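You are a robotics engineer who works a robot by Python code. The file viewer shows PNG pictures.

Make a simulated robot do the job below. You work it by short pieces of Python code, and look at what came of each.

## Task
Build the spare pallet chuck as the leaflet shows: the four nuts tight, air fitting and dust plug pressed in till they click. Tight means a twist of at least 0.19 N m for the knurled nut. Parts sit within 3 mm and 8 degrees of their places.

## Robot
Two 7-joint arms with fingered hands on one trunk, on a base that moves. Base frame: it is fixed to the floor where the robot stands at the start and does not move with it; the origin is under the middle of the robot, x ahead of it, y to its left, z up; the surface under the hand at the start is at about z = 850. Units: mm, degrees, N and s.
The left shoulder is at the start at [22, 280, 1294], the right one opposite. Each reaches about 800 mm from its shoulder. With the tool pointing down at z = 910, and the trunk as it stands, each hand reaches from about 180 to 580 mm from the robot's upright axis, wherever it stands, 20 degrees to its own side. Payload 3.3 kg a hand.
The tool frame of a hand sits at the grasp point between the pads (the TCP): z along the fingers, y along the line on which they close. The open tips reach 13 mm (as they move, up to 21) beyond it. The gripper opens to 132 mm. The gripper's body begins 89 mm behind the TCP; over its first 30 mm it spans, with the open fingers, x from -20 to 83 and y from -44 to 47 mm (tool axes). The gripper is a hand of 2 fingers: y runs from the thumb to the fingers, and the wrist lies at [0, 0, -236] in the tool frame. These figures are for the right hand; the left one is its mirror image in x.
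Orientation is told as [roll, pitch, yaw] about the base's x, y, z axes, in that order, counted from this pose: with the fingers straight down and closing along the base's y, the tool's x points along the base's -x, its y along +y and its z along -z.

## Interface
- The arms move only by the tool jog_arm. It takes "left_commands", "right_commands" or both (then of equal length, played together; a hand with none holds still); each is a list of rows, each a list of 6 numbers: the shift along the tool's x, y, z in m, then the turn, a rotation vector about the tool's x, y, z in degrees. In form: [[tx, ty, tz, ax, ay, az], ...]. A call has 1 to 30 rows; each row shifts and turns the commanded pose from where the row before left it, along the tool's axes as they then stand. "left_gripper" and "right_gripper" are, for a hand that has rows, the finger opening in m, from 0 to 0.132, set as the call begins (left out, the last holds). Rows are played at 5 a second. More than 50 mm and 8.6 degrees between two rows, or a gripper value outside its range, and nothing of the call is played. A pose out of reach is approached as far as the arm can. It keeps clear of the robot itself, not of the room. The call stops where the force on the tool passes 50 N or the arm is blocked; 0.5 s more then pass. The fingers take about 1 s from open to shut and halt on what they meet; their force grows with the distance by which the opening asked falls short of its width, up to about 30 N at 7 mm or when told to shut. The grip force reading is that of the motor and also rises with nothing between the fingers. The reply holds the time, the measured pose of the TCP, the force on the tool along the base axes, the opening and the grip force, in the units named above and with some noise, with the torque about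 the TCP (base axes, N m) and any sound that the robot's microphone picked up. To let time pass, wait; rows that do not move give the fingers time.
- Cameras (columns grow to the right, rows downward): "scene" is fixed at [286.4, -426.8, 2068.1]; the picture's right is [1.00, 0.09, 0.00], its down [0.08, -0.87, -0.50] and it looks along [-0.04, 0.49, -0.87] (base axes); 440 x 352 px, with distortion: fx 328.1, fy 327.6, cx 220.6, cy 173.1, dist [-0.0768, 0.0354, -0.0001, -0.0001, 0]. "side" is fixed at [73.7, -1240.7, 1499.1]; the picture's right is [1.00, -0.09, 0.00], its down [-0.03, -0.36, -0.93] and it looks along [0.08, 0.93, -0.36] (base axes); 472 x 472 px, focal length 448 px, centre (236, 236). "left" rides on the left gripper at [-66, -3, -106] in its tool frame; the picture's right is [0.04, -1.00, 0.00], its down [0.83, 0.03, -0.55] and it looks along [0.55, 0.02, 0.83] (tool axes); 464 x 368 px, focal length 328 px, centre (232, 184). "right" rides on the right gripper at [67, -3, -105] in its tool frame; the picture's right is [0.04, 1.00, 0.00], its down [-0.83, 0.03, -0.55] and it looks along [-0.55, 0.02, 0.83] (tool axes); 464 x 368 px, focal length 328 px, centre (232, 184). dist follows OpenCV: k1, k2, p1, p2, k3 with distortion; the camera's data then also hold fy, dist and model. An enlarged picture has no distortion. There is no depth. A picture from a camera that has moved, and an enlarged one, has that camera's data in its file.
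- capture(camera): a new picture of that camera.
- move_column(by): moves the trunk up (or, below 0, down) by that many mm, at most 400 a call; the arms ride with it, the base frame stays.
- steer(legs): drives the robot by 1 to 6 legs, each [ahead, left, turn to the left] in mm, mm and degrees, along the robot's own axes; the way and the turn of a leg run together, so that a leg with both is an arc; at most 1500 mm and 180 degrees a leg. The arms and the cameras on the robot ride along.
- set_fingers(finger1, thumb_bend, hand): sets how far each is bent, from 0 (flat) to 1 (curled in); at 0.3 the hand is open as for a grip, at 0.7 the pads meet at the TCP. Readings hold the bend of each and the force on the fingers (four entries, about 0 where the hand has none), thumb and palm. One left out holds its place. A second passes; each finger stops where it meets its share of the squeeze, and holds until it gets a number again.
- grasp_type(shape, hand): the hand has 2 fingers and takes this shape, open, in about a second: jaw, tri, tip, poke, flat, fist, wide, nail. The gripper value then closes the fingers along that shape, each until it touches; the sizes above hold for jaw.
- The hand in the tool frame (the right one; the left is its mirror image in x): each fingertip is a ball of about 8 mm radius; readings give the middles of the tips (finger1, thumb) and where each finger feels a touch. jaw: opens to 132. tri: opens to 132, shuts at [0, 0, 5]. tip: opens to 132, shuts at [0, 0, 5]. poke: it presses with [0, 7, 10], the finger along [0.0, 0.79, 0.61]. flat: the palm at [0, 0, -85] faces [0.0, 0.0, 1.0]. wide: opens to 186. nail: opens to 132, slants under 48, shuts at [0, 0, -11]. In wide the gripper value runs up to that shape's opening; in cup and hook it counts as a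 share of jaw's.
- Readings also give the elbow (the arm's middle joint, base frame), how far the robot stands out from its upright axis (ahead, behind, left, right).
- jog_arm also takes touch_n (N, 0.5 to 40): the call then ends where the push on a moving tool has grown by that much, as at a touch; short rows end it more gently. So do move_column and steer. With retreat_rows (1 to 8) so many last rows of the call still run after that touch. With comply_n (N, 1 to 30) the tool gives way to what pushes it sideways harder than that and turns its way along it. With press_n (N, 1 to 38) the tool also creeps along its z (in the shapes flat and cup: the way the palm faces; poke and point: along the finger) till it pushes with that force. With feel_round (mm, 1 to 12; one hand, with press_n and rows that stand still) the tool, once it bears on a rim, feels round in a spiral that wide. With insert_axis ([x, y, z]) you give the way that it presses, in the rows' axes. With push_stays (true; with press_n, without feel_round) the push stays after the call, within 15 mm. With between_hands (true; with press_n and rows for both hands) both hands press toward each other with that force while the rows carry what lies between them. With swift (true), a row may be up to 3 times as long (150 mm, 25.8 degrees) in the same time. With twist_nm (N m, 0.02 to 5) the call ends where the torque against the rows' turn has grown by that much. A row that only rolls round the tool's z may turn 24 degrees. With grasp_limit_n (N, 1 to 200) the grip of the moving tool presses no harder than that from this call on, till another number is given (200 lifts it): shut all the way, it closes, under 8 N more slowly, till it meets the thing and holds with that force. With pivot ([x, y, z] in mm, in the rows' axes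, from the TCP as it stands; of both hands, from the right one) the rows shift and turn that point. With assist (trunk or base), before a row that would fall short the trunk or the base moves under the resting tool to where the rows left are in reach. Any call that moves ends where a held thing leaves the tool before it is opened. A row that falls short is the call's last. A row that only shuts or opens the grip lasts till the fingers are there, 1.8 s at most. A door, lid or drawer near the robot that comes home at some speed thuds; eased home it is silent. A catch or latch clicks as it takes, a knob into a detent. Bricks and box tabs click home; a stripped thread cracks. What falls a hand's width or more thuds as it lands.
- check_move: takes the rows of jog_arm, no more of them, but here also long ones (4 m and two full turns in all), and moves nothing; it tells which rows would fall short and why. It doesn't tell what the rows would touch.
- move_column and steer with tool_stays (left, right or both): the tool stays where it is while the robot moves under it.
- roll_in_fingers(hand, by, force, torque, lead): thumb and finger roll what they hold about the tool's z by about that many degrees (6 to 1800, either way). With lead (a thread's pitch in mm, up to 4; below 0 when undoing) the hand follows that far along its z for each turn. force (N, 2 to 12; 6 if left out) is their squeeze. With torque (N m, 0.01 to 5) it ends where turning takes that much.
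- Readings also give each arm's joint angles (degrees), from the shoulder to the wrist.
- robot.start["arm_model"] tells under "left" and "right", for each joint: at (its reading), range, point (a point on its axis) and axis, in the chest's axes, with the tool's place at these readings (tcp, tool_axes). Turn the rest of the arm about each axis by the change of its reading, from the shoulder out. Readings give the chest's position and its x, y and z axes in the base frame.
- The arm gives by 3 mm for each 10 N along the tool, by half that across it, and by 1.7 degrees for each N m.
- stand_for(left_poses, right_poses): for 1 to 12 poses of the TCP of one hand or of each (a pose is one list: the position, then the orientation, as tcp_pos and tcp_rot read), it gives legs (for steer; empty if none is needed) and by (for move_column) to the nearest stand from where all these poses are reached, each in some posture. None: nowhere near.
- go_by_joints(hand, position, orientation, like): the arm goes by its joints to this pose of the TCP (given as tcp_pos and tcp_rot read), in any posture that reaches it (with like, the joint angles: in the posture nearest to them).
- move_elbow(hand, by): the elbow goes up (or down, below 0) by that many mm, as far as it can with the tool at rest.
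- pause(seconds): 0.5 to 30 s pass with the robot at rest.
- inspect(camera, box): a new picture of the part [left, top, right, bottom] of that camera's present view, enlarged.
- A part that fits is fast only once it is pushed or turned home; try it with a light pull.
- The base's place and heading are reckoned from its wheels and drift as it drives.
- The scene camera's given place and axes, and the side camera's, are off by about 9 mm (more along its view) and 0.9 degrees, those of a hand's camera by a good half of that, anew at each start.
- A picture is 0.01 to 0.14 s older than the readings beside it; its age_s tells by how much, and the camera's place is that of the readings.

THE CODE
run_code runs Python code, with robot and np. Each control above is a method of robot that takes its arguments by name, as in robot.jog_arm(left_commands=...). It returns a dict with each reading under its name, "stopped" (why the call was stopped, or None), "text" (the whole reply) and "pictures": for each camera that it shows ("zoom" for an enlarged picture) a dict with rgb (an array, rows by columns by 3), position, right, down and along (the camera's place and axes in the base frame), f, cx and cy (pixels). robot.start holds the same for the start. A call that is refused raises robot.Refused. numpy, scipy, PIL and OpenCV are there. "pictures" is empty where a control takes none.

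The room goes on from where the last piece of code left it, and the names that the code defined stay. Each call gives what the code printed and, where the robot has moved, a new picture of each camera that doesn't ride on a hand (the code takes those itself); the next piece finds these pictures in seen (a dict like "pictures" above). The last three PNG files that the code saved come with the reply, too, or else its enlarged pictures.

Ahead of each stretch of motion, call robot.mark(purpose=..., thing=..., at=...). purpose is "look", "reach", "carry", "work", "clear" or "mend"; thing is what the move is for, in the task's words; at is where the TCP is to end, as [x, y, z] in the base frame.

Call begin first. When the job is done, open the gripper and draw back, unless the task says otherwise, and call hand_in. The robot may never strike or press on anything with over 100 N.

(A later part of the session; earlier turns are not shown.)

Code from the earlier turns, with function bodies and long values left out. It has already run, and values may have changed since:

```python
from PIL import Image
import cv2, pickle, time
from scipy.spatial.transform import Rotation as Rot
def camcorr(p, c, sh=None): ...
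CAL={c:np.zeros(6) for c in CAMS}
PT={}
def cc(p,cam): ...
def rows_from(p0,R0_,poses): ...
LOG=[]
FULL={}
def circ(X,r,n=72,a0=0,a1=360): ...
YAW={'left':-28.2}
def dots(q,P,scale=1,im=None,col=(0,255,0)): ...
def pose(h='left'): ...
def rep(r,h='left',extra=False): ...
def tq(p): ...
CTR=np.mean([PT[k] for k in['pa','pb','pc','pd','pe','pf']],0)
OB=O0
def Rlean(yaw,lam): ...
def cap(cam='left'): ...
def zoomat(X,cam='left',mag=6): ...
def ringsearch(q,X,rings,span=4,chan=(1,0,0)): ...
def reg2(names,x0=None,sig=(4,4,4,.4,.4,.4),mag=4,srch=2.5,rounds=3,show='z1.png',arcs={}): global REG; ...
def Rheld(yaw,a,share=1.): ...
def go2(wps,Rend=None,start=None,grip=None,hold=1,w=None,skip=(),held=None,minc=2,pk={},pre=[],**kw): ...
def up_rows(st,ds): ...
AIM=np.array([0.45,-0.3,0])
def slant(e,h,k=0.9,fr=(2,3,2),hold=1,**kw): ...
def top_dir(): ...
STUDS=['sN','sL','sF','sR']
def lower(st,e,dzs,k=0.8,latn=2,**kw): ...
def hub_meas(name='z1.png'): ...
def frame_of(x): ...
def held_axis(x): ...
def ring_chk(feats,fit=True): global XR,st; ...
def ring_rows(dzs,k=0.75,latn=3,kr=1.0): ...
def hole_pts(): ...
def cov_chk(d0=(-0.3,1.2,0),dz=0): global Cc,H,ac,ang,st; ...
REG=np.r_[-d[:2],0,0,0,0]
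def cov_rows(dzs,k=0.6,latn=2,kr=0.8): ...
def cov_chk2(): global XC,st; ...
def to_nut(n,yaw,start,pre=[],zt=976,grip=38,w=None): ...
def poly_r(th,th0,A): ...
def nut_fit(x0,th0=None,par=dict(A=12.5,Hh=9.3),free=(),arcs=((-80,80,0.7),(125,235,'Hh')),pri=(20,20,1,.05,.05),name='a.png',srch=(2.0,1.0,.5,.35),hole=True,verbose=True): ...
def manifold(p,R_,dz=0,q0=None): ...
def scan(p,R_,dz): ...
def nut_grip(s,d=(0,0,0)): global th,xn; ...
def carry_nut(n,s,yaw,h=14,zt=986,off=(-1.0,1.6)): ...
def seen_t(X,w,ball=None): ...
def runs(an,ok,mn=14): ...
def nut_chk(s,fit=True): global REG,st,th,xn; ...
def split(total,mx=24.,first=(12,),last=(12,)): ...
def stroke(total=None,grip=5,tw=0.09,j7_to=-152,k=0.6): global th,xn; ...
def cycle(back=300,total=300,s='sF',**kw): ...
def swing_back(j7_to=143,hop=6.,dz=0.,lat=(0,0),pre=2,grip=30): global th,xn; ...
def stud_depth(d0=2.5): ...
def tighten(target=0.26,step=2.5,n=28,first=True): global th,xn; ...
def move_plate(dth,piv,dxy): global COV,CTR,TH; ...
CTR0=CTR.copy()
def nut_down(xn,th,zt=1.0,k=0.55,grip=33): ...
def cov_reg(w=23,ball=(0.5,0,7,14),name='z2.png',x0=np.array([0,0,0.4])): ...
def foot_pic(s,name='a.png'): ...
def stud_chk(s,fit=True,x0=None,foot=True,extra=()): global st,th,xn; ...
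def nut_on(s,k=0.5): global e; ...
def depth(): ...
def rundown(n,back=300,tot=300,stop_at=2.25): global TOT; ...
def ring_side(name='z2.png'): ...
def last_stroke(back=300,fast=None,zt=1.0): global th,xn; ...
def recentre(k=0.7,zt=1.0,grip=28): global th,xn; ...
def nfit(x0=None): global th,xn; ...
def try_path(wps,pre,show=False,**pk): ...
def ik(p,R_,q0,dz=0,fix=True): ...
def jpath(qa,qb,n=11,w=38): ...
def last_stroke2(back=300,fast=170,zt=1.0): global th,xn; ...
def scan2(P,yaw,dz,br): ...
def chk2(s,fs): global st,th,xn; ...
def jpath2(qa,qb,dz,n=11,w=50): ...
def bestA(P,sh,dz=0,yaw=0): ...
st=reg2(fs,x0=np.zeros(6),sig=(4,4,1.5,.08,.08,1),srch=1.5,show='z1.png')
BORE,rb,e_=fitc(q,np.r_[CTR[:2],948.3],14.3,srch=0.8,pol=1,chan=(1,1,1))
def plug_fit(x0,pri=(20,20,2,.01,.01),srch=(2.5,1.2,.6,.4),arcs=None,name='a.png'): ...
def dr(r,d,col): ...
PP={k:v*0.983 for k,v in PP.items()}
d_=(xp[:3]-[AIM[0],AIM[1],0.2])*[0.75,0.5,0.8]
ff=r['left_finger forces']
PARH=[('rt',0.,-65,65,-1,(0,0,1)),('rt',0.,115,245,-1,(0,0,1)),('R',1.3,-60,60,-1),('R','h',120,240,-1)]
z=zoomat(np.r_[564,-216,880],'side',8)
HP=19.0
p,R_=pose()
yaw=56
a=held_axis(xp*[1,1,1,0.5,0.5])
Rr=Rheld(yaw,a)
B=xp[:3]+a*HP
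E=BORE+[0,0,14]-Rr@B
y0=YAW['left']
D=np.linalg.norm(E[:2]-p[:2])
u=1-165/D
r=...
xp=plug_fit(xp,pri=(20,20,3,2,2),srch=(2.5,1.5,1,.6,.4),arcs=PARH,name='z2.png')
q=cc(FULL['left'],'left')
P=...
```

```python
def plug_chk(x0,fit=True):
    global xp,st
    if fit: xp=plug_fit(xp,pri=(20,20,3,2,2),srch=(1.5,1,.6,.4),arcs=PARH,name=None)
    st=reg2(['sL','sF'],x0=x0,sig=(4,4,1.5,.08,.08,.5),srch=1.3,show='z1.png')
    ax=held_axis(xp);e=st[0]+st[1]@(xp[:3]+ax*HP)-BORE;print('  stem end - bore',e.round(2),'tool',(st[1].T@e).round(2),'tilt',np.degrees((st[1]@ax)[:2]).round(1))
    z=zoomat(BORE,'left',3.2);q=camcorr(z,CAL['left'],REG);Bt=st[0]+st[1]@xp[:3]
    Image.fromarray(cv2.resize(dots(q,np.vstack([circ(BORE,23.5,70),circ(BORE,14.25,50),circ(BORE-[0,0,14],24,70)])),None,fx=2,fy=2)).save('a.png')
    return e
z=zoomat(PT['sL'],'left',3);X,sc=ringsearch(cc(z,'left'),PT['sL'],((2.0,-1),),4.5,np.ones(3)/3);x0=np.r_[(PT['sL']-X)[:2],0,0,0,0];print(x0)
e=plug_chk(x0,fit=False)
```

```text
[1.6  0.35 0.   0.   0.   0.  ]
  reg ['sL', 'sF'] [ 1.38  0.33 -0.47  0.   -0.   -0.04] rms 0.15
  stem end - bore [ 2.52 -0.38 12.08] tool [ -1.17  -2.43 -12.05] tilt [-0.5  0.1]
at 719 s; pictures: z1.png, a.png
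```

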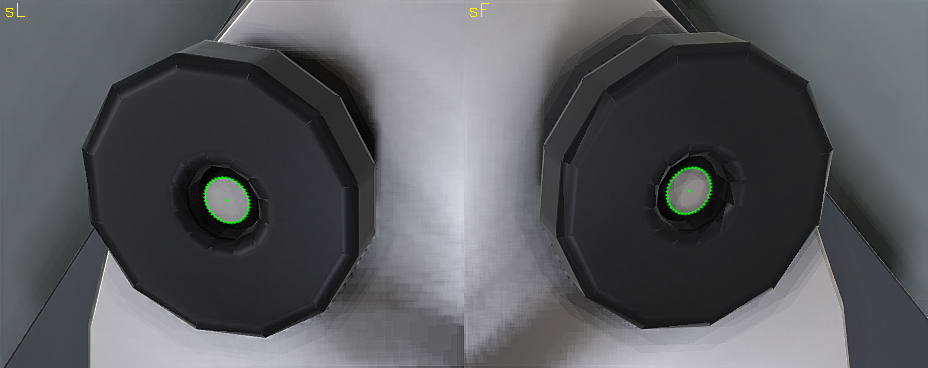

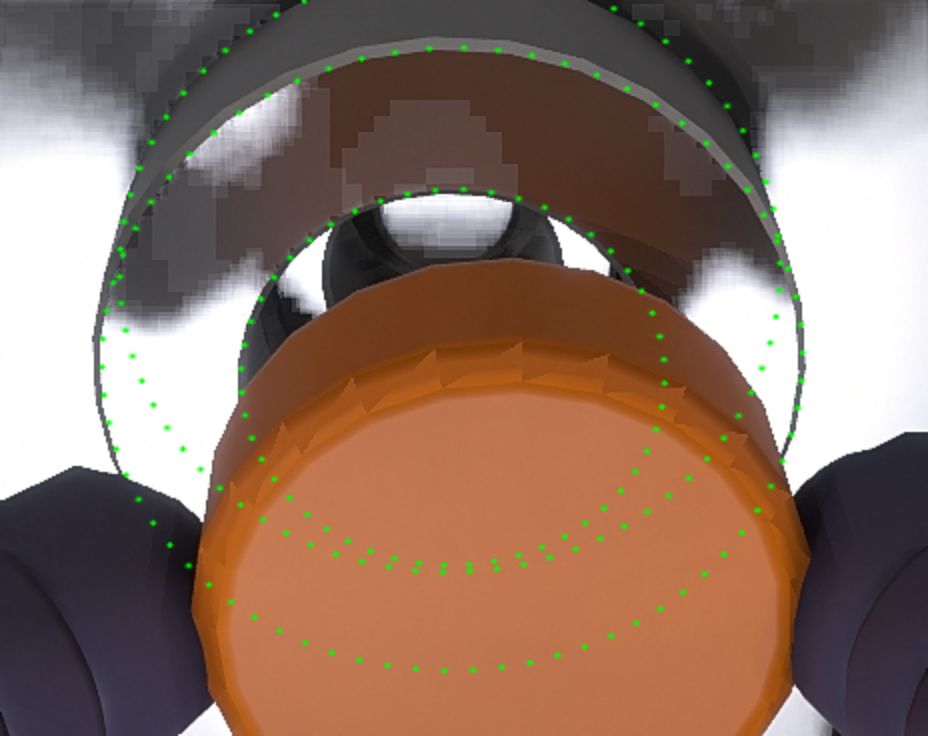

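```python
r=slant(e,2.5,0.7)
e=plug_chk(REG*[1,1,1,0,0,1])
```

```text
t 720.1 stop None | cam-tcp [511.8  47.2 970.6] [-0.6 -0.2 55.7] read [513.7, 47.6, 967.7] | F [-0.4, 0.1, -0.1] T [-0.03, 0.0, 0.0] | w 29.3 gf 5.2 tips [[0.1, 22.3, 5.6], [-0.2, -23.8, 4.6]] ff [4.5, 0.0, 0.0, 0.0, 4.5, 0.1]
   >> left_touch: [[0.1, 16.5, 5.5], [-0.6, -16.9, 5.0]]
  fit [-0.55 -0.88  0.16  0.47  1.06] {} med 0.035 n 285
  reg ['sL', 'sF'] [ 2.13 -0.46 -0.12 -0.   -0.   -0.07] rms 0.18
  stem end - bore [ 0.26 -0.83  3.02] tool [ 0.52 -0.72 -3.02] tilt [-0.5  0.1]
at 720 s; pictures: scene, side, z1.png, a.png
```

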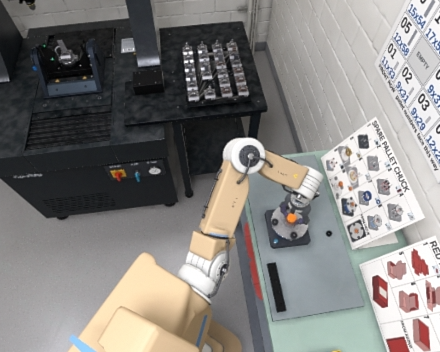

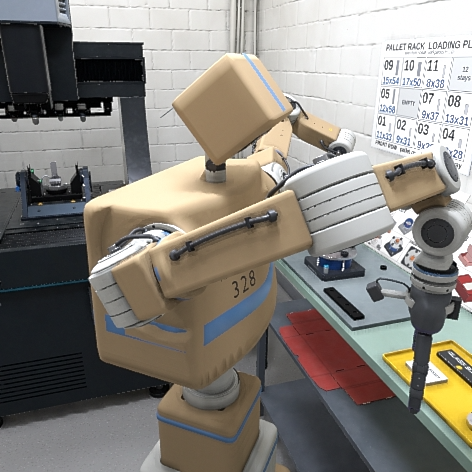

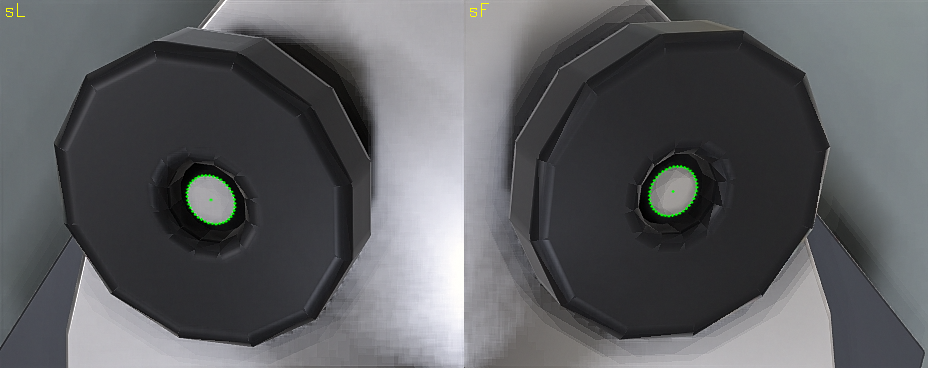

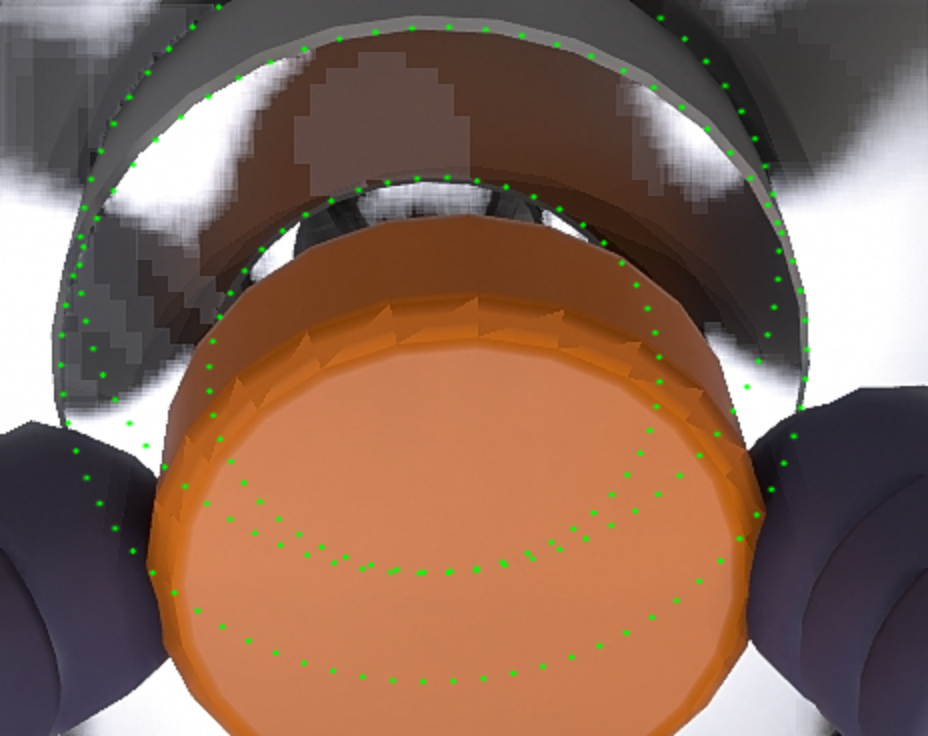

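```python
r=lower(st,e,[0.6,0.9,1.1,1.2,1.2,1.1,0.9,0.6,0.3,0],k=0.7,latn=2,touch_n=3.0)
e=plug_chk(REG*[1,1,1,0,0,1])
```

```text
t 722.2 stop stopped in row 8 (left hand): the force on the tool changed by as much as was asked; the commanded pose now lies on the row's line, as far along as the tool got | cam-tcp [511.1  48.3 967.2] [-0.6 -0.3 55.8] read [511.4, 49.0, 963.9] | F [0.1, -0.9, 2.2] T [0.02, 0.02, -0.01] | w 29.4 gf 4.8 tips [[0.1, 22.3, 5.6], [-0.2, -23.8, 4.6]] ff [4.6, 0.1, 0.0, 0.0, 5.0, 0.0]
   >> left_touch: [[-0.2, 15.5, 5.4], [-0.4, -17.3, 5.3]]
   >> stopped in row 8 (left hand): the force on the tool changed by as much as was asked; the commanded pose now lies on the row's line, as far along as the tool got
  fit [-0.14 -0.99 -0.02 -0.97  1.27] {} med 0.032 n 285
  reg ['sL', 'sF'] [ 2.21 -0.22 -1.47  0.   -0.   -0.09] rms 0.36
  stem end - bore [-0.36  0.62 -1.49] tool [-0.3   0.66  1.48] tilt [0.1 1.4]
at 722 s; pictures: scene, side, z1.png, a.png
```

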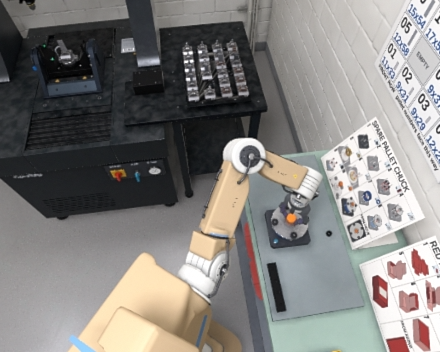

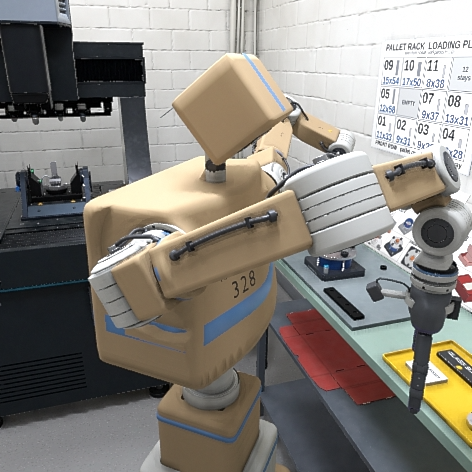

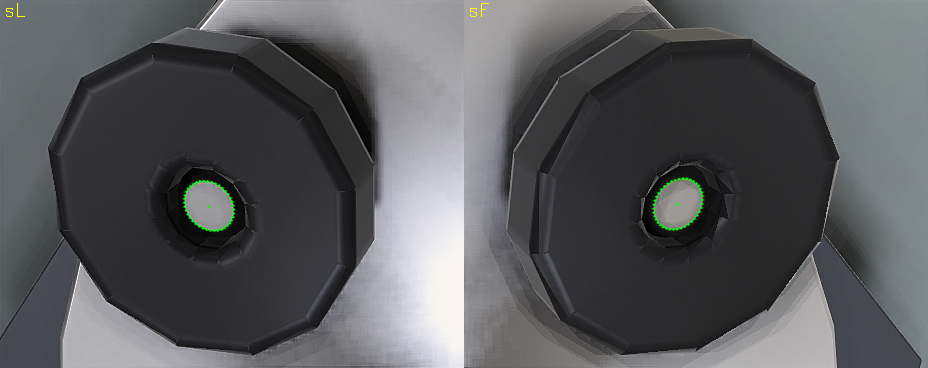

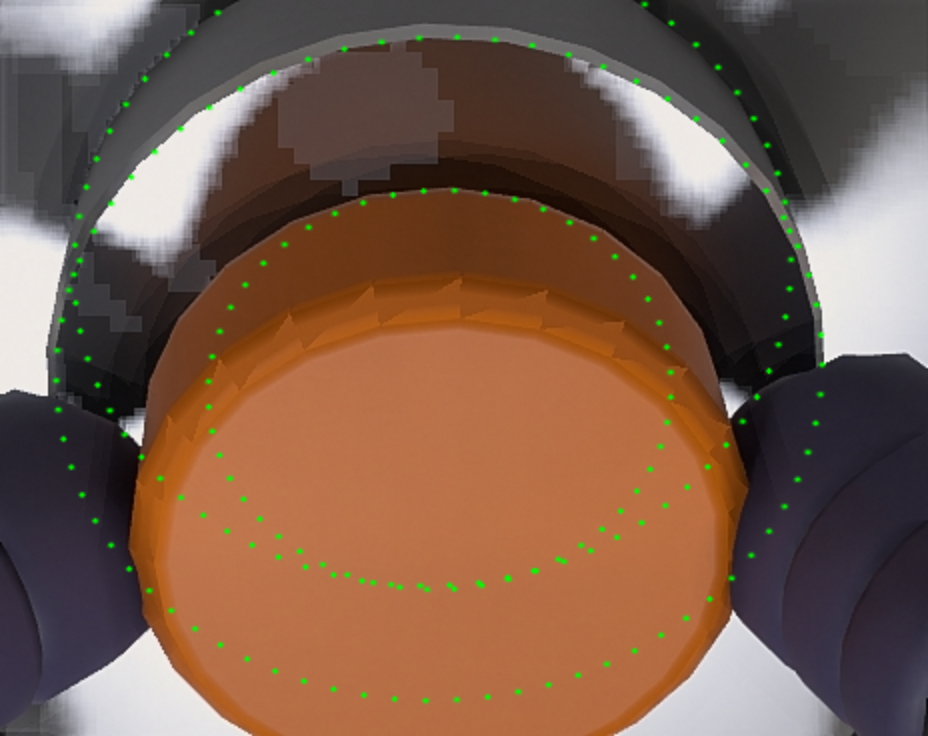

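```python
r=lower(st,e,[0.0,0.3,0.6,0.7,0.7,0.6,0.4,0.2,0],k=0.6,latn=2,touch_n=3.0)
e=plug_chk(REG*[1,1,1,0,0,1])
cap('side');z=zoomat(np.r_[CTR0[:2],950],'side',8);Image.fromarray(cv2.resize(np.asarray(z['rgb']),None,fx=2,fy=2,interpolation=cv2.INTER_CUBIC)).save('z2.png')
```

```text
t 723.8 stop stopped in row 5 (left hand): the force on the tool changed by as much as was asked; the commanded pose now lies on the row's line, as far along as the tool got | cam-tcp [512.2  48.1 965.2] [-0.6 -0.3 55.6] read [512.8, 49.2, 961.9] | F [-1.3, -0.8, 1.7] T [0.02, 0.04, 0.02] | w 29.4 gf 5.4 tips [[0.1, 22.3, 5.6], [-0.2, -23.8, 4.6]] ff [5.0, 0.0, 0.0, 0.0, 4.7, 0.0]
   >> left_touch: [[0.3, 15.8, 5.4], [-0.3, -17.2, 5.0]]
   >> stopped in row 5 (left hand): the force on the tool changed by as much as was asked; the commanded pose now lies on the row's line, as far along as the tool got
  fit [ 0.04 -0.88 -0.16 -1.78  1.37] {} med 0.035 n 285
  reg ['sL', 'sF'] [ 1.16 -0.43 -0.15 -0.   -0.    0.04] rms 0.11
  stem end - bore [-0.26  0.27 -2.06] tool [-0.07  0.39  2.06] tilt [0.6 2.2]
at 724 s; pictures: scene, side, z1.png, a.png, z2.png
```

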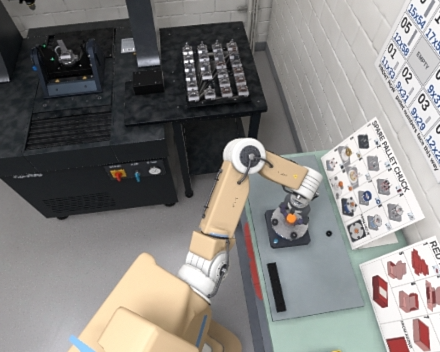

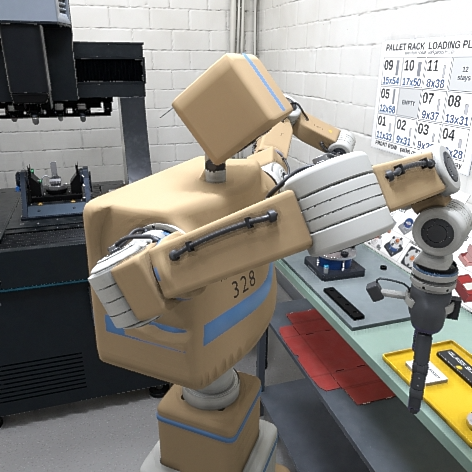

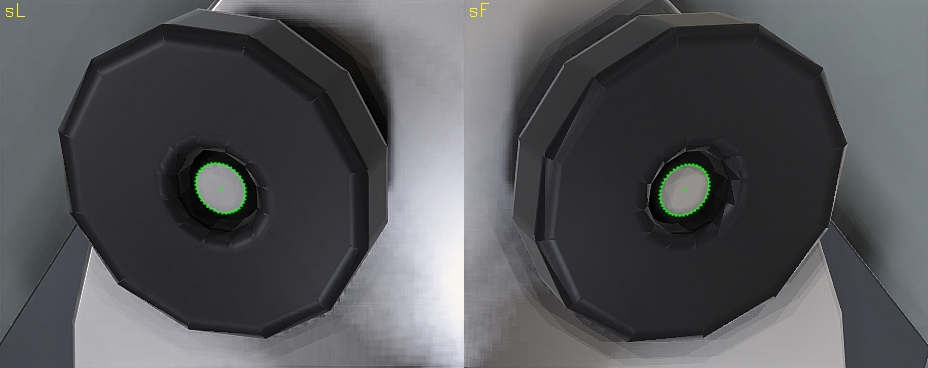

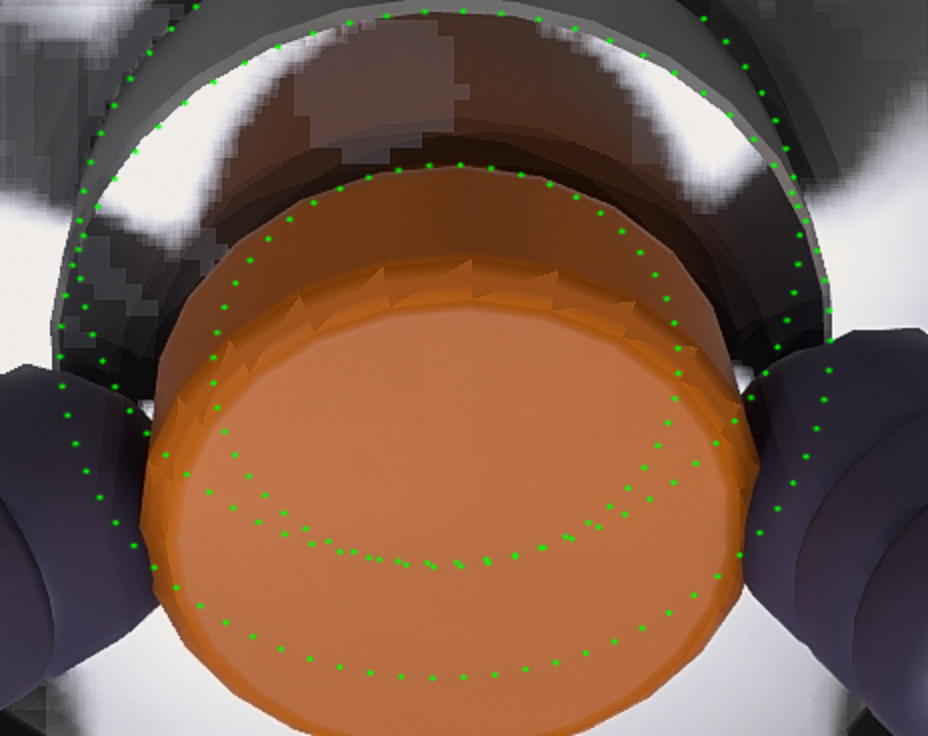

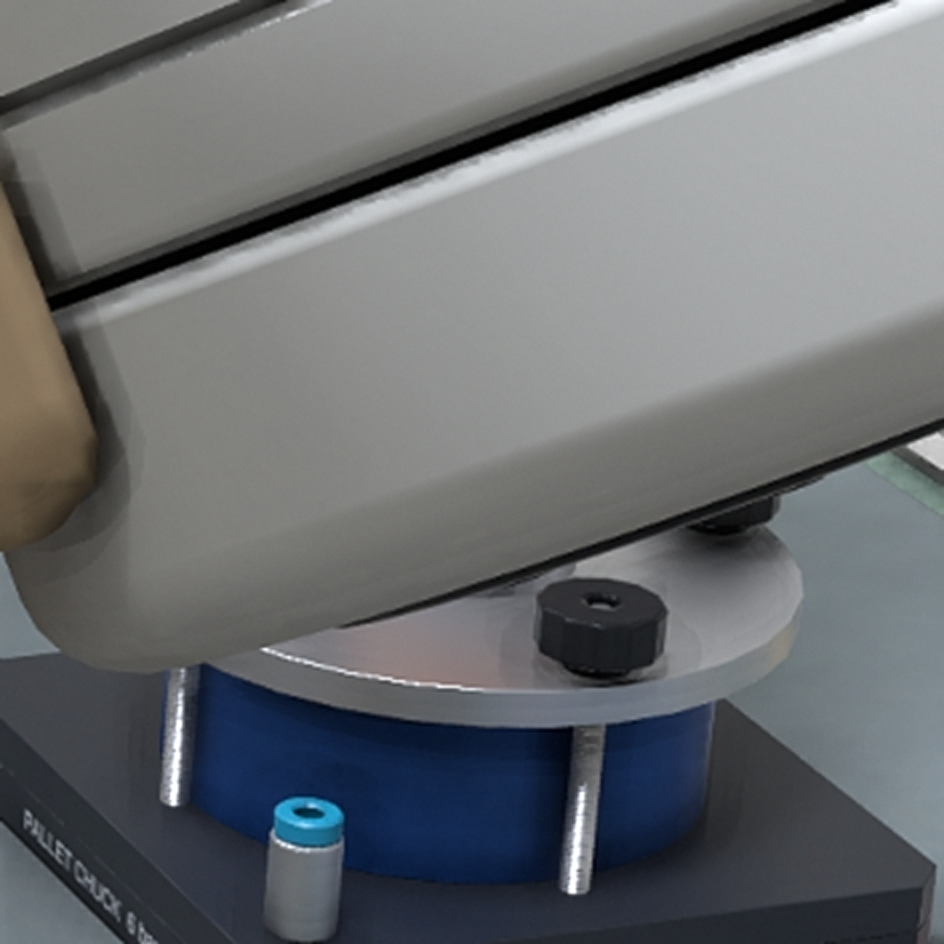

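```python
rows=[[0.0003,-0.0001,0,0,0,0],[0.0003,-0.0001,0.0002,0,0,0]]+[[0,0,v/1000,0,0,0] for v in (0.6,0.7,0.7,0.6,0.3,0,0)]
r=rep(robot.jog_arm(left_commands=rows,touch_n=3.0))
e=plug_chk(REG*[1,1,1,0,0,1])
```

```text
t 726.0 stop stopped in row 9 (left hand): the force on the tool changed by as much as was asked; the commanded pose now lies on the row's line, as far along as the tool got | cam-tcp [511.3  48.2 962.1] [-0.6 -0.3 55.7] read [513.0, 48.4, 960.7] | F [0.8, -0.4, 0.8] T [-0.01, -0.01, 0.04] | w 24.8 gf 4.3 tips [[0.0, 19.3, 4.4], [-0.1, -21.2, 4.8]] ff [3.5, 0.0, 0.0, 0.1, 3.3, 0.0]
   >> left_mean force: [0.41, -0.43, 1.39]
   >> left_touch: [[-0.3, 15.6, 5.0], [0.1, -17.2, 3.8]]
   >> stopped in row 9 (left hand): the force on the tool changed by as much as was asked; the commanded pose now lies on the row's line, as far along as the tool got
  fit [-0.71 -1.49  1.41  0.33  1.16] {} med 0.038 n 285
  reg ['sL', 'sF'] [ 1.54 -1.41 -0.33 -0.   -0.    0.  ] rms 0.18
  stem end - bore [-0.15 -0.91 -6.91] tool [ 0.88 -0.32  6.9 ] tilt [-0.5  0.3]
at 726 s; pictures: scene, side, z1.png, a.png
```

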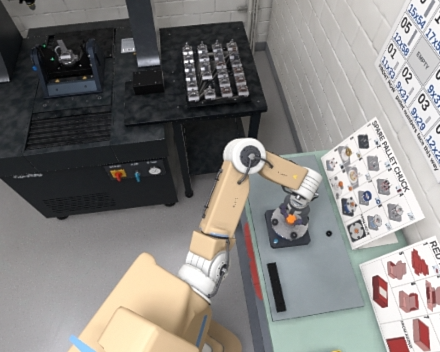

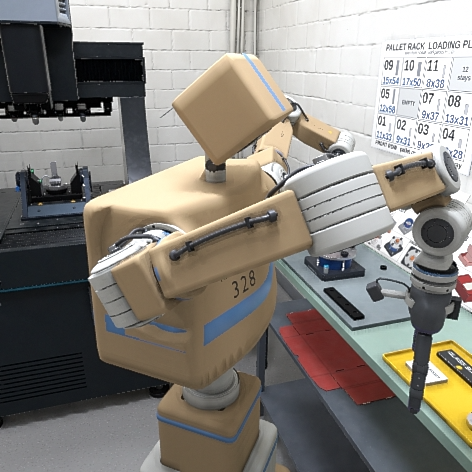

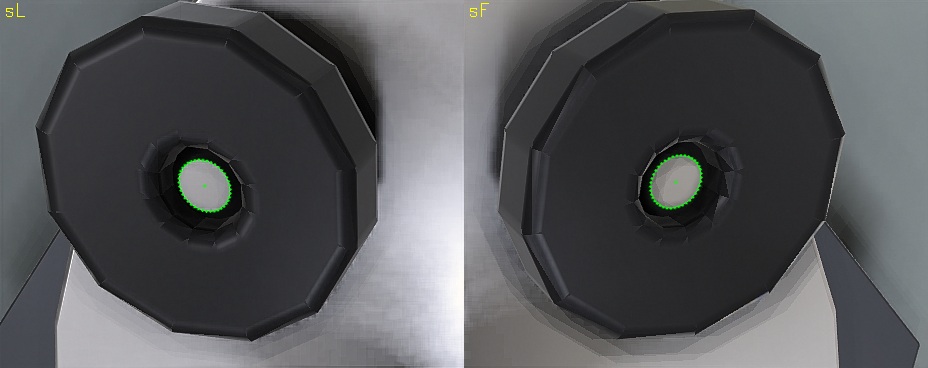

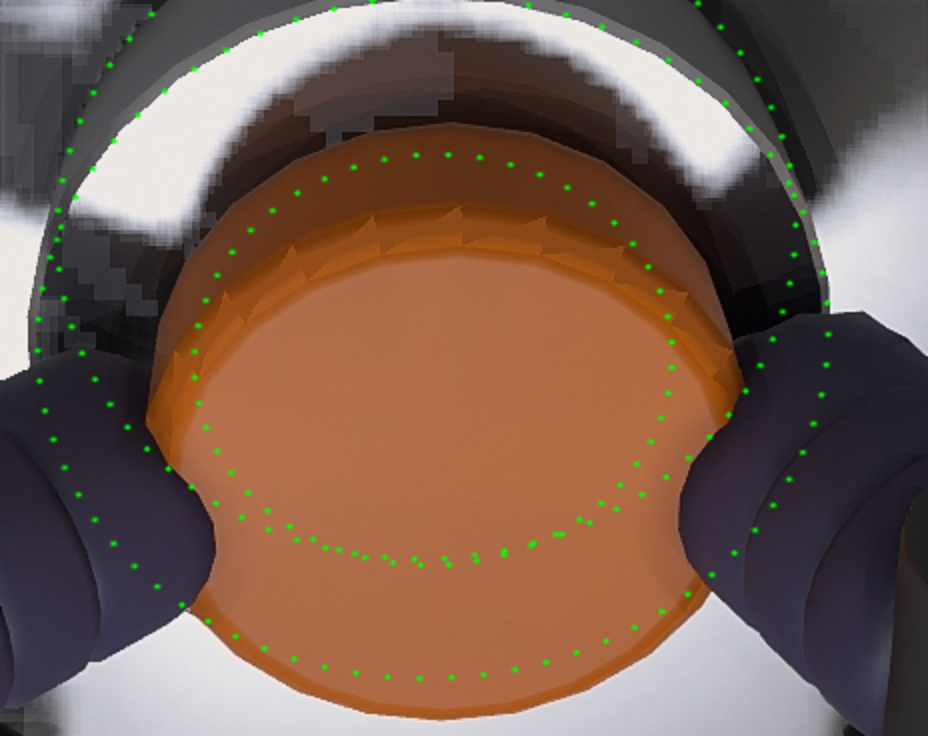

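```python
idx=[i for i,l in enumerate(LOG) if 'click' in l];print(idx,len(LOG))
keep=('t:','left_tcp_pos','left_contact','left_mean','left_gripper','left_shape','left_fingertips','left_touch','left_finger forces','sound','stopped','heard','the ')
for i in idx[:1]:
    for j in range(i-3,i+4):
        print(j,' | '.join(l for l in LOG[j].split('\n') if l.startswith(keep) or 'click' in l))
print(LOG[-1])
```

```text
[] 334
t: 726.0
left_tcp_pos: [513.0, 48.4, 960.7]
left_tcp_rot: [-0.7, -0.2, 55.6]
left_contact_force: [0.8, -0.4, 0.8]
left_mean force: [0.41, -0.43, 1.39]
left_ft_torque: [-0.01, -0.01, 0.04]
left_gripper_width: 24.8
left_gripper_force: 4.3
left_shape: tip
left_bend: [0.64, 0.62]
left_finger forces: [3.5, 0.0, 0.0, 0.1, 3.3, 0.0]
left_fingertips: [[0.0, 19.3, 4.4], [-0.1, -21.2, 4.8]]
left_touch: [[-0.3, 15.6, 5.0], [0.1, -17.2, 3.8]]
left_joint angles: [26.8, 124.0, -55.1, 107.5, -56.5, 21.4, -96.2]
left_elbow: [313.1, 44.3, 1350.2]
right_tcp_pos: [401.7, -708.1, 1053.6]
right_tcp_rot: [-0.2, 0.1, -27.0]
right_contact_force: [-0.3, 0.8, 0.1]
right_mean force: [0.26, -0.69, -0.05]
right_ft_torque: [-0.04, 0.0, 0.01]
right_gripper_width: 131.7
right_gripper_force: 0.1
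right_shape: jaw
right_bend: [0.3, 0.3]
right_finger forces: [0.0, 0.1, 0.1, 0.0, 0.0, 0.1]
right_fingertips: [[0.0, 74.3, 4.6], [0.0, -74.0, 5.1]]
right_joint angles: [121.2, 4.2, -103.1, 83.0, -83.4, 31.0, 77.1]
right_elbow: [216.0, -812.1, 1355.1]
left joints allow a turn about the tool's z of: [80.0, -270.0]
trunk travel left (down, up): [-498.0, 263.0]
robot x, y, heading: [94.4, -440.8, -27.1]
stands out: [442.0, 311.0, 719.0, 338.0]
chest position: [99.8, -443.5, 1216.6]
chest axes: [[0.8907, -0.4541, -0.0227], [0.4541, 0.8909, -0.0022], [0.0212, -0.0084, 0.9997]]
stopped in row 9 (left hand): the force on the tool changed by as much as was asked; the commanded pose now lies on the row's line, as far along as the tool got
at 726 s; pictures: none, as the robot has not moved
```

```python
PTOP=st[0]+st[1]@xp[:3];print(PTOP)
robot.mark(purpose='work',thing='dust plug',at=[float(BORE[0]),float(BORE[1]),972.])
p,R_=pose();Rr=Rlean(55.7,0);rv=Rot.from_matrix(R_.T@Rr).as_rotvec();lat=R_@np.r_[(xp[:2]-AIM[:2])*0.6,0]
poses=[(p,R_)]+[(p+lat*u+[0,0,17.5*u],R_@Rot.from_rotvec(rv*u).as_matrix()) for u in (0.15,0.55,0.9,1)]
r=rep(robot.jog_arm(left_commands=rows_from(p,R_,poses),left_gripper=0.040))
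p,R_=pose();a=R_.T@[0,0,-1.]
xp=plug_fit(np.r_[0,-0.5,19,np.degrees(a[:2])],pri=(20,20,3,2,2),srch=(2,1.5,1,.6,.4),arcs=PARH,name='z2.png')
e=plug_chk(REG*[1,1,1,0,0,1],fit=False);print('top',st[0]+st[1]@xp[:3])
```

```text
[514.53012318  46.55115702 960.39349279]
t 728.1 stop None | cam-tcp [513.4  46.  979.5] [-0.3  0.1 55.8] read [513.2, 47.4, 977.8] | F [0.2, -0.3, 0.1] T [0.03, 0.01, 0.02] | w 39.8 gf 0.0 tips [[-0.5, 27.9, 5.3], [0.6, -28.7, 5.0]] ff [0.0, 0.0, 0.0, 0.0, 0.0, 0.0]
  fit [-0.39 -0.01 18.81 -0.2   0.35] {} med 0.034 n 285
  reg ['sL', 'sF'] [-0. -0.  0. -0. -0.  0.] rms 4.18
  stem end - bore [-0.84 -1.31 -6.57] tool [ 1.54 -0.01  6.58] tilt [-0.   0.1]
top [513.69439166  46.22384898 960.72547437]
at 728 s; pictures: scene, side, z2.png, z1.png, a.png
```

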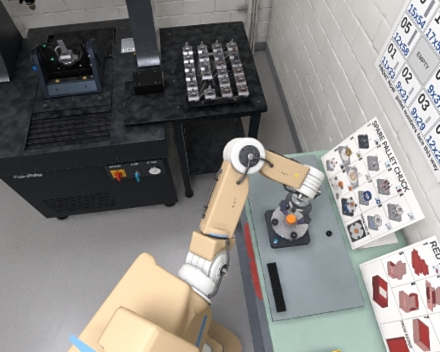

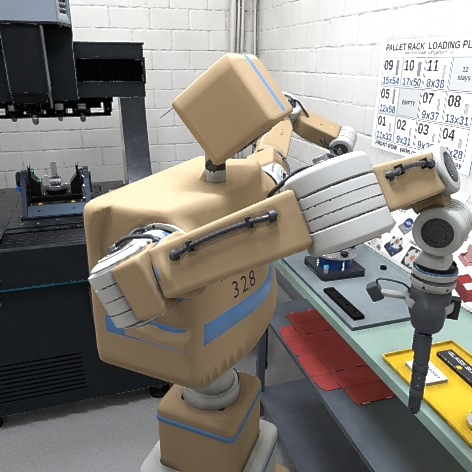

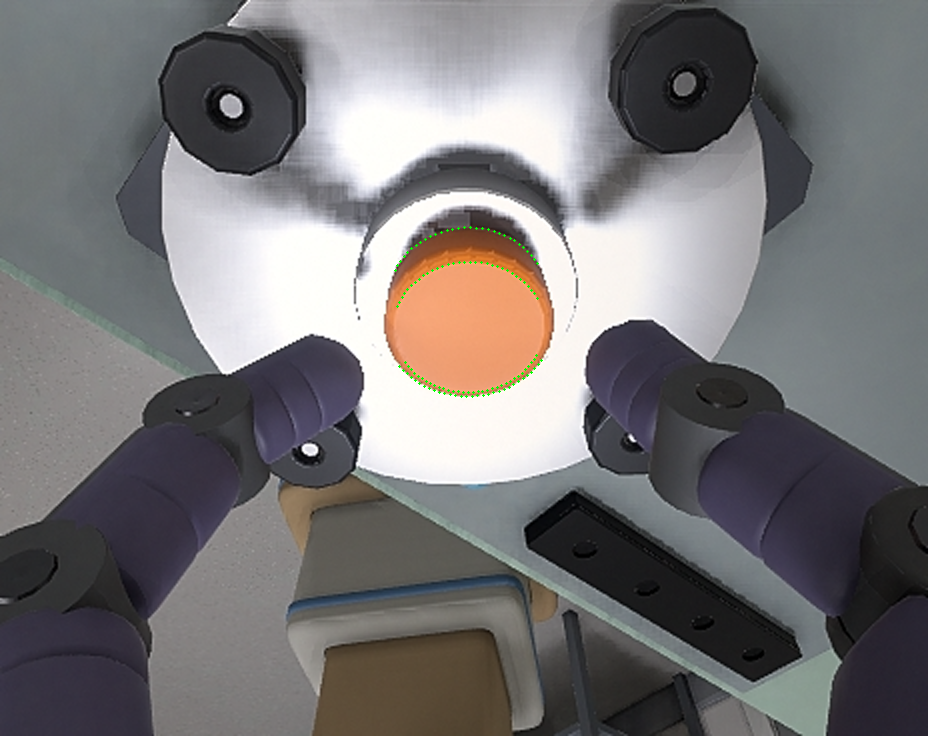

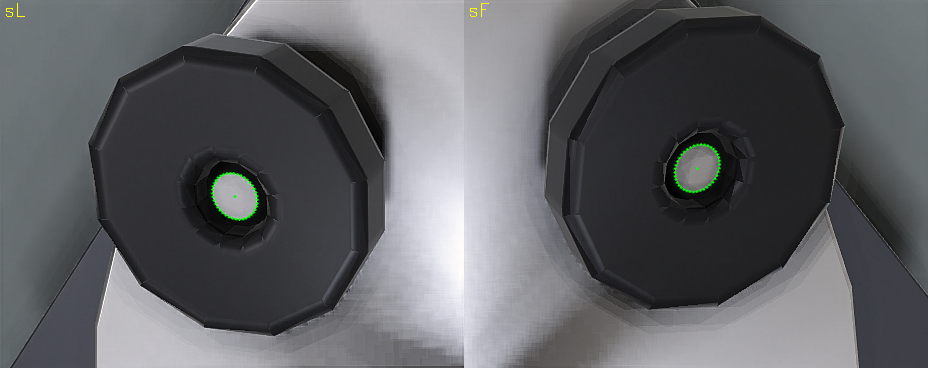

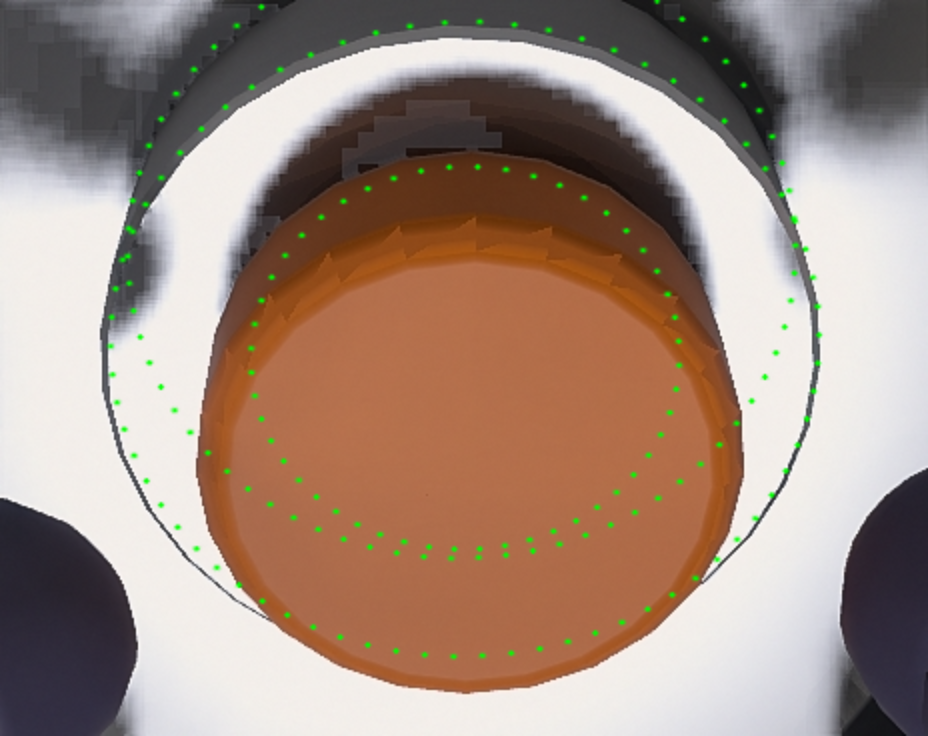

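```python
def plug_state(x0=None):
    global xp,st
    p,R_=pose();a=R_.T@[0,0,-1.]
    z=zoomat(PT['sL'],'left',3);X,sc=ringsearch(cc(z,'left'),PT['sL'],((2.0,-1),),4.5,np.ones(3)/3)
    st=reg2(['sL','sF'],x0=np.r_[(PT['sL']-X)[:2],-0.3,0.01,0.01,0.01],sig=(4,4,1.5,.08,.08,.5),srch=1.3,show=None)
    t=st[1].T@(np.r_[BORE[:2],960]-st[0]) if x0 is None else x0
    xp=plug_fit(np.r_[t,np.degrees(a[:2])],pri=(20,20,3,2,2),srch=(2,1.5,1,.6,.4),arcs=PARH,name='z2.png')
    T=st[0]+st[1]@xp[:3];o=st[0]+st[1]@tq(FULL['left'])['position'];d=T-o;s=(BORE[:2]-o[:2])@d[:2]/(d[:2]@d[:2])
    print('  plug top',T.round(2),'on the bore axis: z %.2f'%(o+d*s)[2],'tilt',np.degrees((st[1]@held_axis(xp))[:2]).round(1));return T
T0_=plug_state()
r=rep(robot.jog_arm(left_commands=[[0.]*6]*2,left_gripper=0.0,grasp_limit_n=20))
gap=xp[2]-13.5;print(gap)
rows=[[float((xp[0]-AIM[0])*0.3/1000),0,float(gap*0.4/1000),0,0,0]]*2+[[0,0,0.001,0,0,0]]*12
r=rep(robot.jog_arm(left_commands=rows,touch_n=20));print([l for l in r['text'].split('\n') if 'click' in l or 'sound' in l])
```

```text
reg ['sL', 'sF'] [ 0.62  0.5  -0.25  0.   -0.   -0.08] rms 0.10
  fit [-0.39 -0.01 18.82 -0.19  0.36] {} med 0.034 n 285
  plug top [514.24  46.77 960.47] on the bore axis: z 961.83 tilt [-0.1  0.1]
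t 730.1 stop None | cam-tcp [513.5  46.  979.4] [-0.2  0.1 55.8] read [513.3, 47.4, 977.6] | F [0.1, 0.3, 0.3] T [0.0, 0.01, 0.0] | w 0.0 gf 19.5 tips [[0.2, 5.9, 5.6], [-0.2, -4.6, 4.3]] ff [0.0, 0.0, 0.0, 0.1, 0.1, 0.1]
   >> left_mean force: [-0.06, -0.13, -0.02]
5.317657978702304
t 733.3 stop stopped in row 13 (left hand): the force on the tool changed by as much as was asked; the commanded pose now lies on the row's line, as far along as the tool got | cam-tcp [513.6  48.4 975.7] [-0.1  0.  55.7] read [514.8, 48.5, 971.8] | F [0.4, 0.7, 3.1] T [0.02, 0.04, 0.0] | w 0.0 gf 20.1 tips [[0.2, 5.9, 5.6], [-0.2, -4.6, 4.3]] ff [0.0, 0.1, 0.1, 0.0, 0.0, 0.1]
   >> heard: snap
   >> stopped in row 13 (left hand): the force on the tool changed by as much as was asked; the commanded pose now lies on the row's line, as far along as the tool got
[]
at 733 s; pictures: scene, side, z2.png
```

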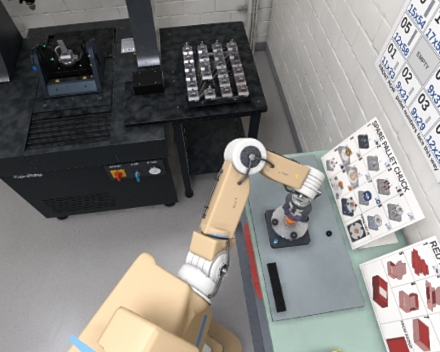

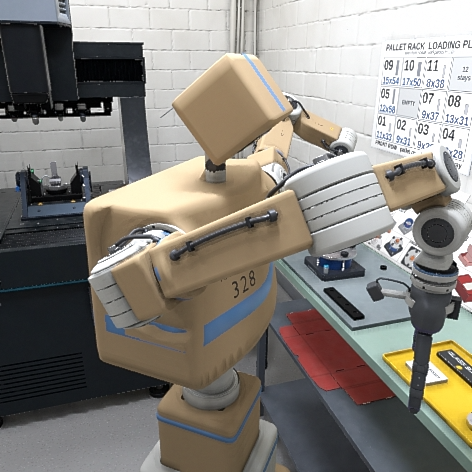

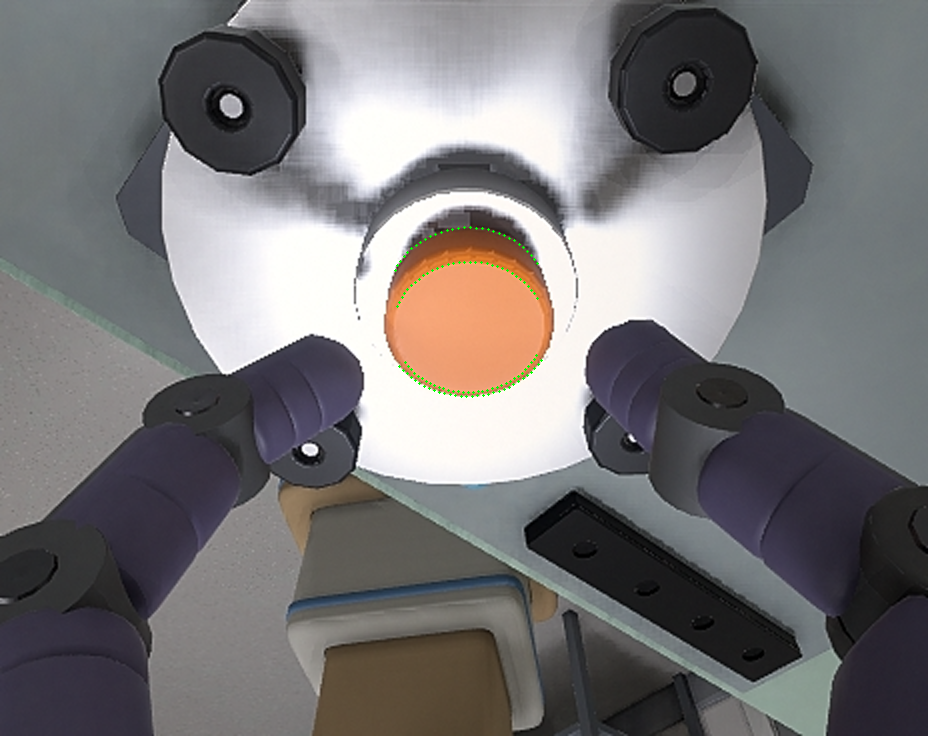

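```python
r=rep(robot.jog_arm(left_commands=[[0,0,-0.002,0,0,0],[0,0,-0.001,0,0,0],[0.]*6],left_gripper=0.044))
T1_=plug_state();print(xp)
z=zoomat(BORE,'left',3.2);Image.fromarray(cv2.resize(np.asarray(z['rgb']),None,fx=2,fy=2)).save('a.png')
```

```text
t 734.7 stop None | cam-tcp [513.7  47.  978. ] [-0.2  0.1 55.7] read [513.9, 47.4, 973.5] | F [-0.4, -0.4, 0.4] T [-0.02, 0.0, 0.02] | w 44.3 gf 0.1 tips [[0.1, 30.0, 4.7], [-0.4, -30.9, 5.5]] ff [0.0, 0.0, 0.0, 0.0, 0.0, 0.0]
  reg ['sL', 'sF'] [ 0.86 -0.49 -1.23  0.   -0.   -0.03] rms 0.27
  fit [-0.03  0.8  17.58 -0.12  0.35] {} med 0.034 n 285
  plug top [513.88  46.93 959.2 ] on the bore axis: z 960.67 tilt [-0.1  0.1]
[-0.03223674  0.79509566 17.57856213 -0.11625095  0.35349964]
at 735 s; pictures: scene, side, z2.png, a.png
```

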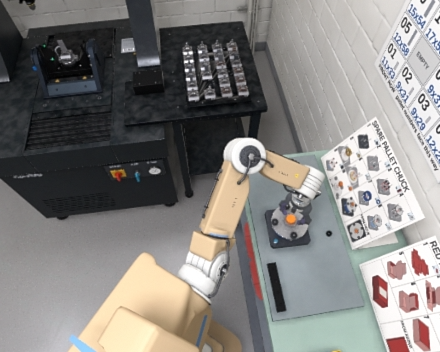

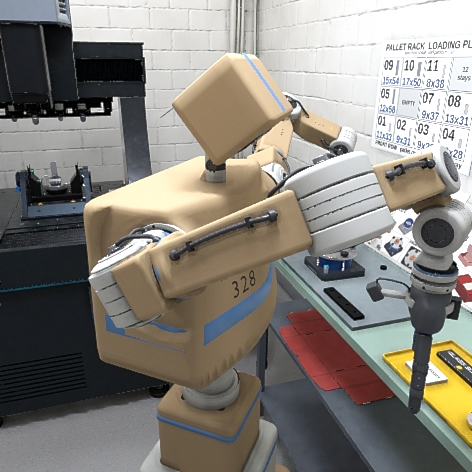

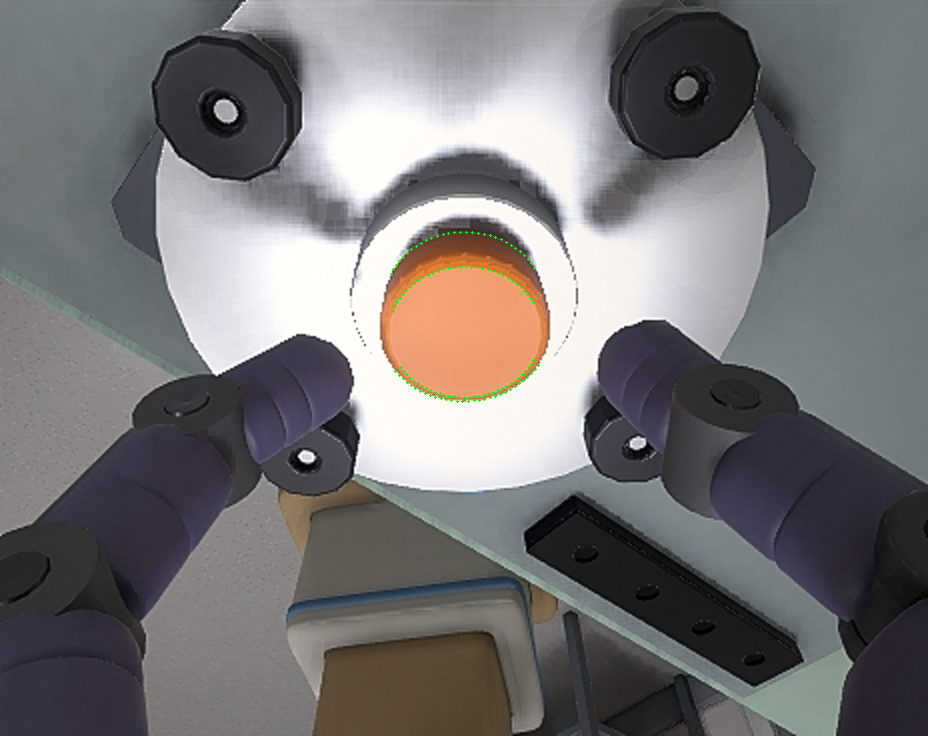

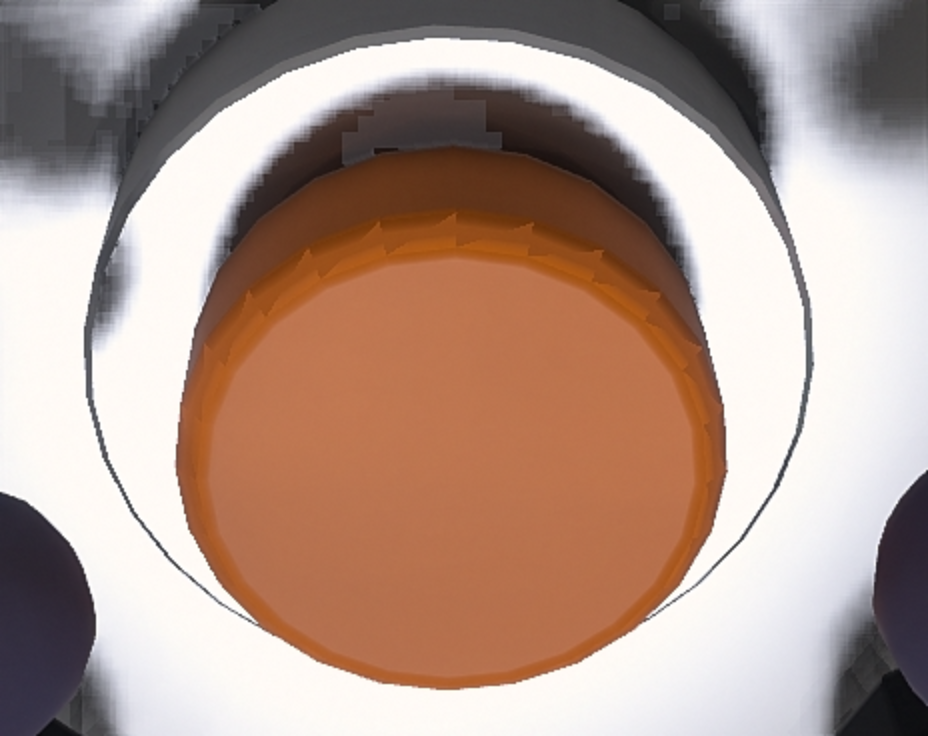

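```python
dz=st[0][2]-962.7;lat=(xp[:2]-[0.7,0]-AIM[:2])*0.55;print(dz,lat)
rows=[[float(lat[0]*u/1000),float(lat[1]*u/1000),float(dz*f/1000),0,0,0] for u,f in ((0.5,0.3),(0.5,0.4),(0,0.3))]+[[0.]*6]
r=rep(robot.jog_arm(left_commands=rows));assert r['stopped'] is None
r=rep(robot.jog_arm(left_commands=[[0.]*6]*2,left_gripper=0.0,grasp_limit_n=9))
F0=r.get('left_mean force');T2_=plug_state()
r=rep(robot.jog_arm(left_commands=[[0,0,-0.0005,0,0,0]]*4+[[0.]*6]*2,touch_n=4.5))
T3_=plug_state()
```

```text
14.079960668412127 [-0.65023021  0.60230261]
t 735.6 stop None | cam-tcp [514.9  49.  961.4] [-0.3  0.1 55.7] read [514.1, 49.4, 959.3] | F [-0.6, 0.5, -0.6] T [0.02, 0.01, -0.03] | w 44.3 gf 0.0 tips [[0.1, 30.0, 4.7], [-0.4, -30.9, 5.5]] ff [0.0, 0.1, 0.1, 0.0, 0.0, 0.0]
t 737.1 stop None | cam-tcp [515.1  47.5 963. ] [-0.3 -0.  55.8] read [516.1, 49.6, 959.2] | F [1.8, -1.6, 6.6] T [-0.08, -0.05, 0.03] | w 24.4 gf 9.0 tips [[0.6, 22.8, 5.7], [0.3, -17.5, 4.6]] ff [0.1, 0.0, 0.1, 0.0, 0.1, 0.0]
   >> left_mean force: [0.79, -0.77, 1.29]
  reg ['sL', 'sF'] [ 1.28 -0.71 -0.79 -0.   -0.   -0.11] rms 0.21
  fit [1.38 2.04 2.77 0.   0.48] {} med 0.038 n 285
  plug top [513.87  46.91 959.42] on the bore axis: z 960.71 tilt [-0.1  0.1]
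t 739.1 stop None | cam-tcp [515.4  48.2 964.2] [-0.4 -0.1 55.8] read [515.1, 49.6, 961.3] | F [3.3, -2.4, 0.1] T [0.0, -0.07, -0.03] | w 22.4 gf 8.9 tips [[0.4, 21.8, 5.2], [0.3, -15.8, 4.2]] ff [7.0, 0.0, 0.0, 0.0, 10.4, 0.0]
   >> left_mean force: [3.04, -1.1, -0.87]
   >> left_touch: [[0.2, 20.4, 4.3], [-0.1, -15.0, 5.5]]
   >> heard: pop
  reg ['sL', 'sF'] [-0.01 -1.21 -0.37 -0.   -0.   -0.09] rms 0.14
  fit [-0.82  1.17  1.87  0.33 -7.66] {} med 0.142 n 181
  plug top [514.84  48.41 961.97] on the bore axis: z 960.72 tilt [ 6.5 -4.8]
at 739 s; pictures: scene, side, z2.png
```

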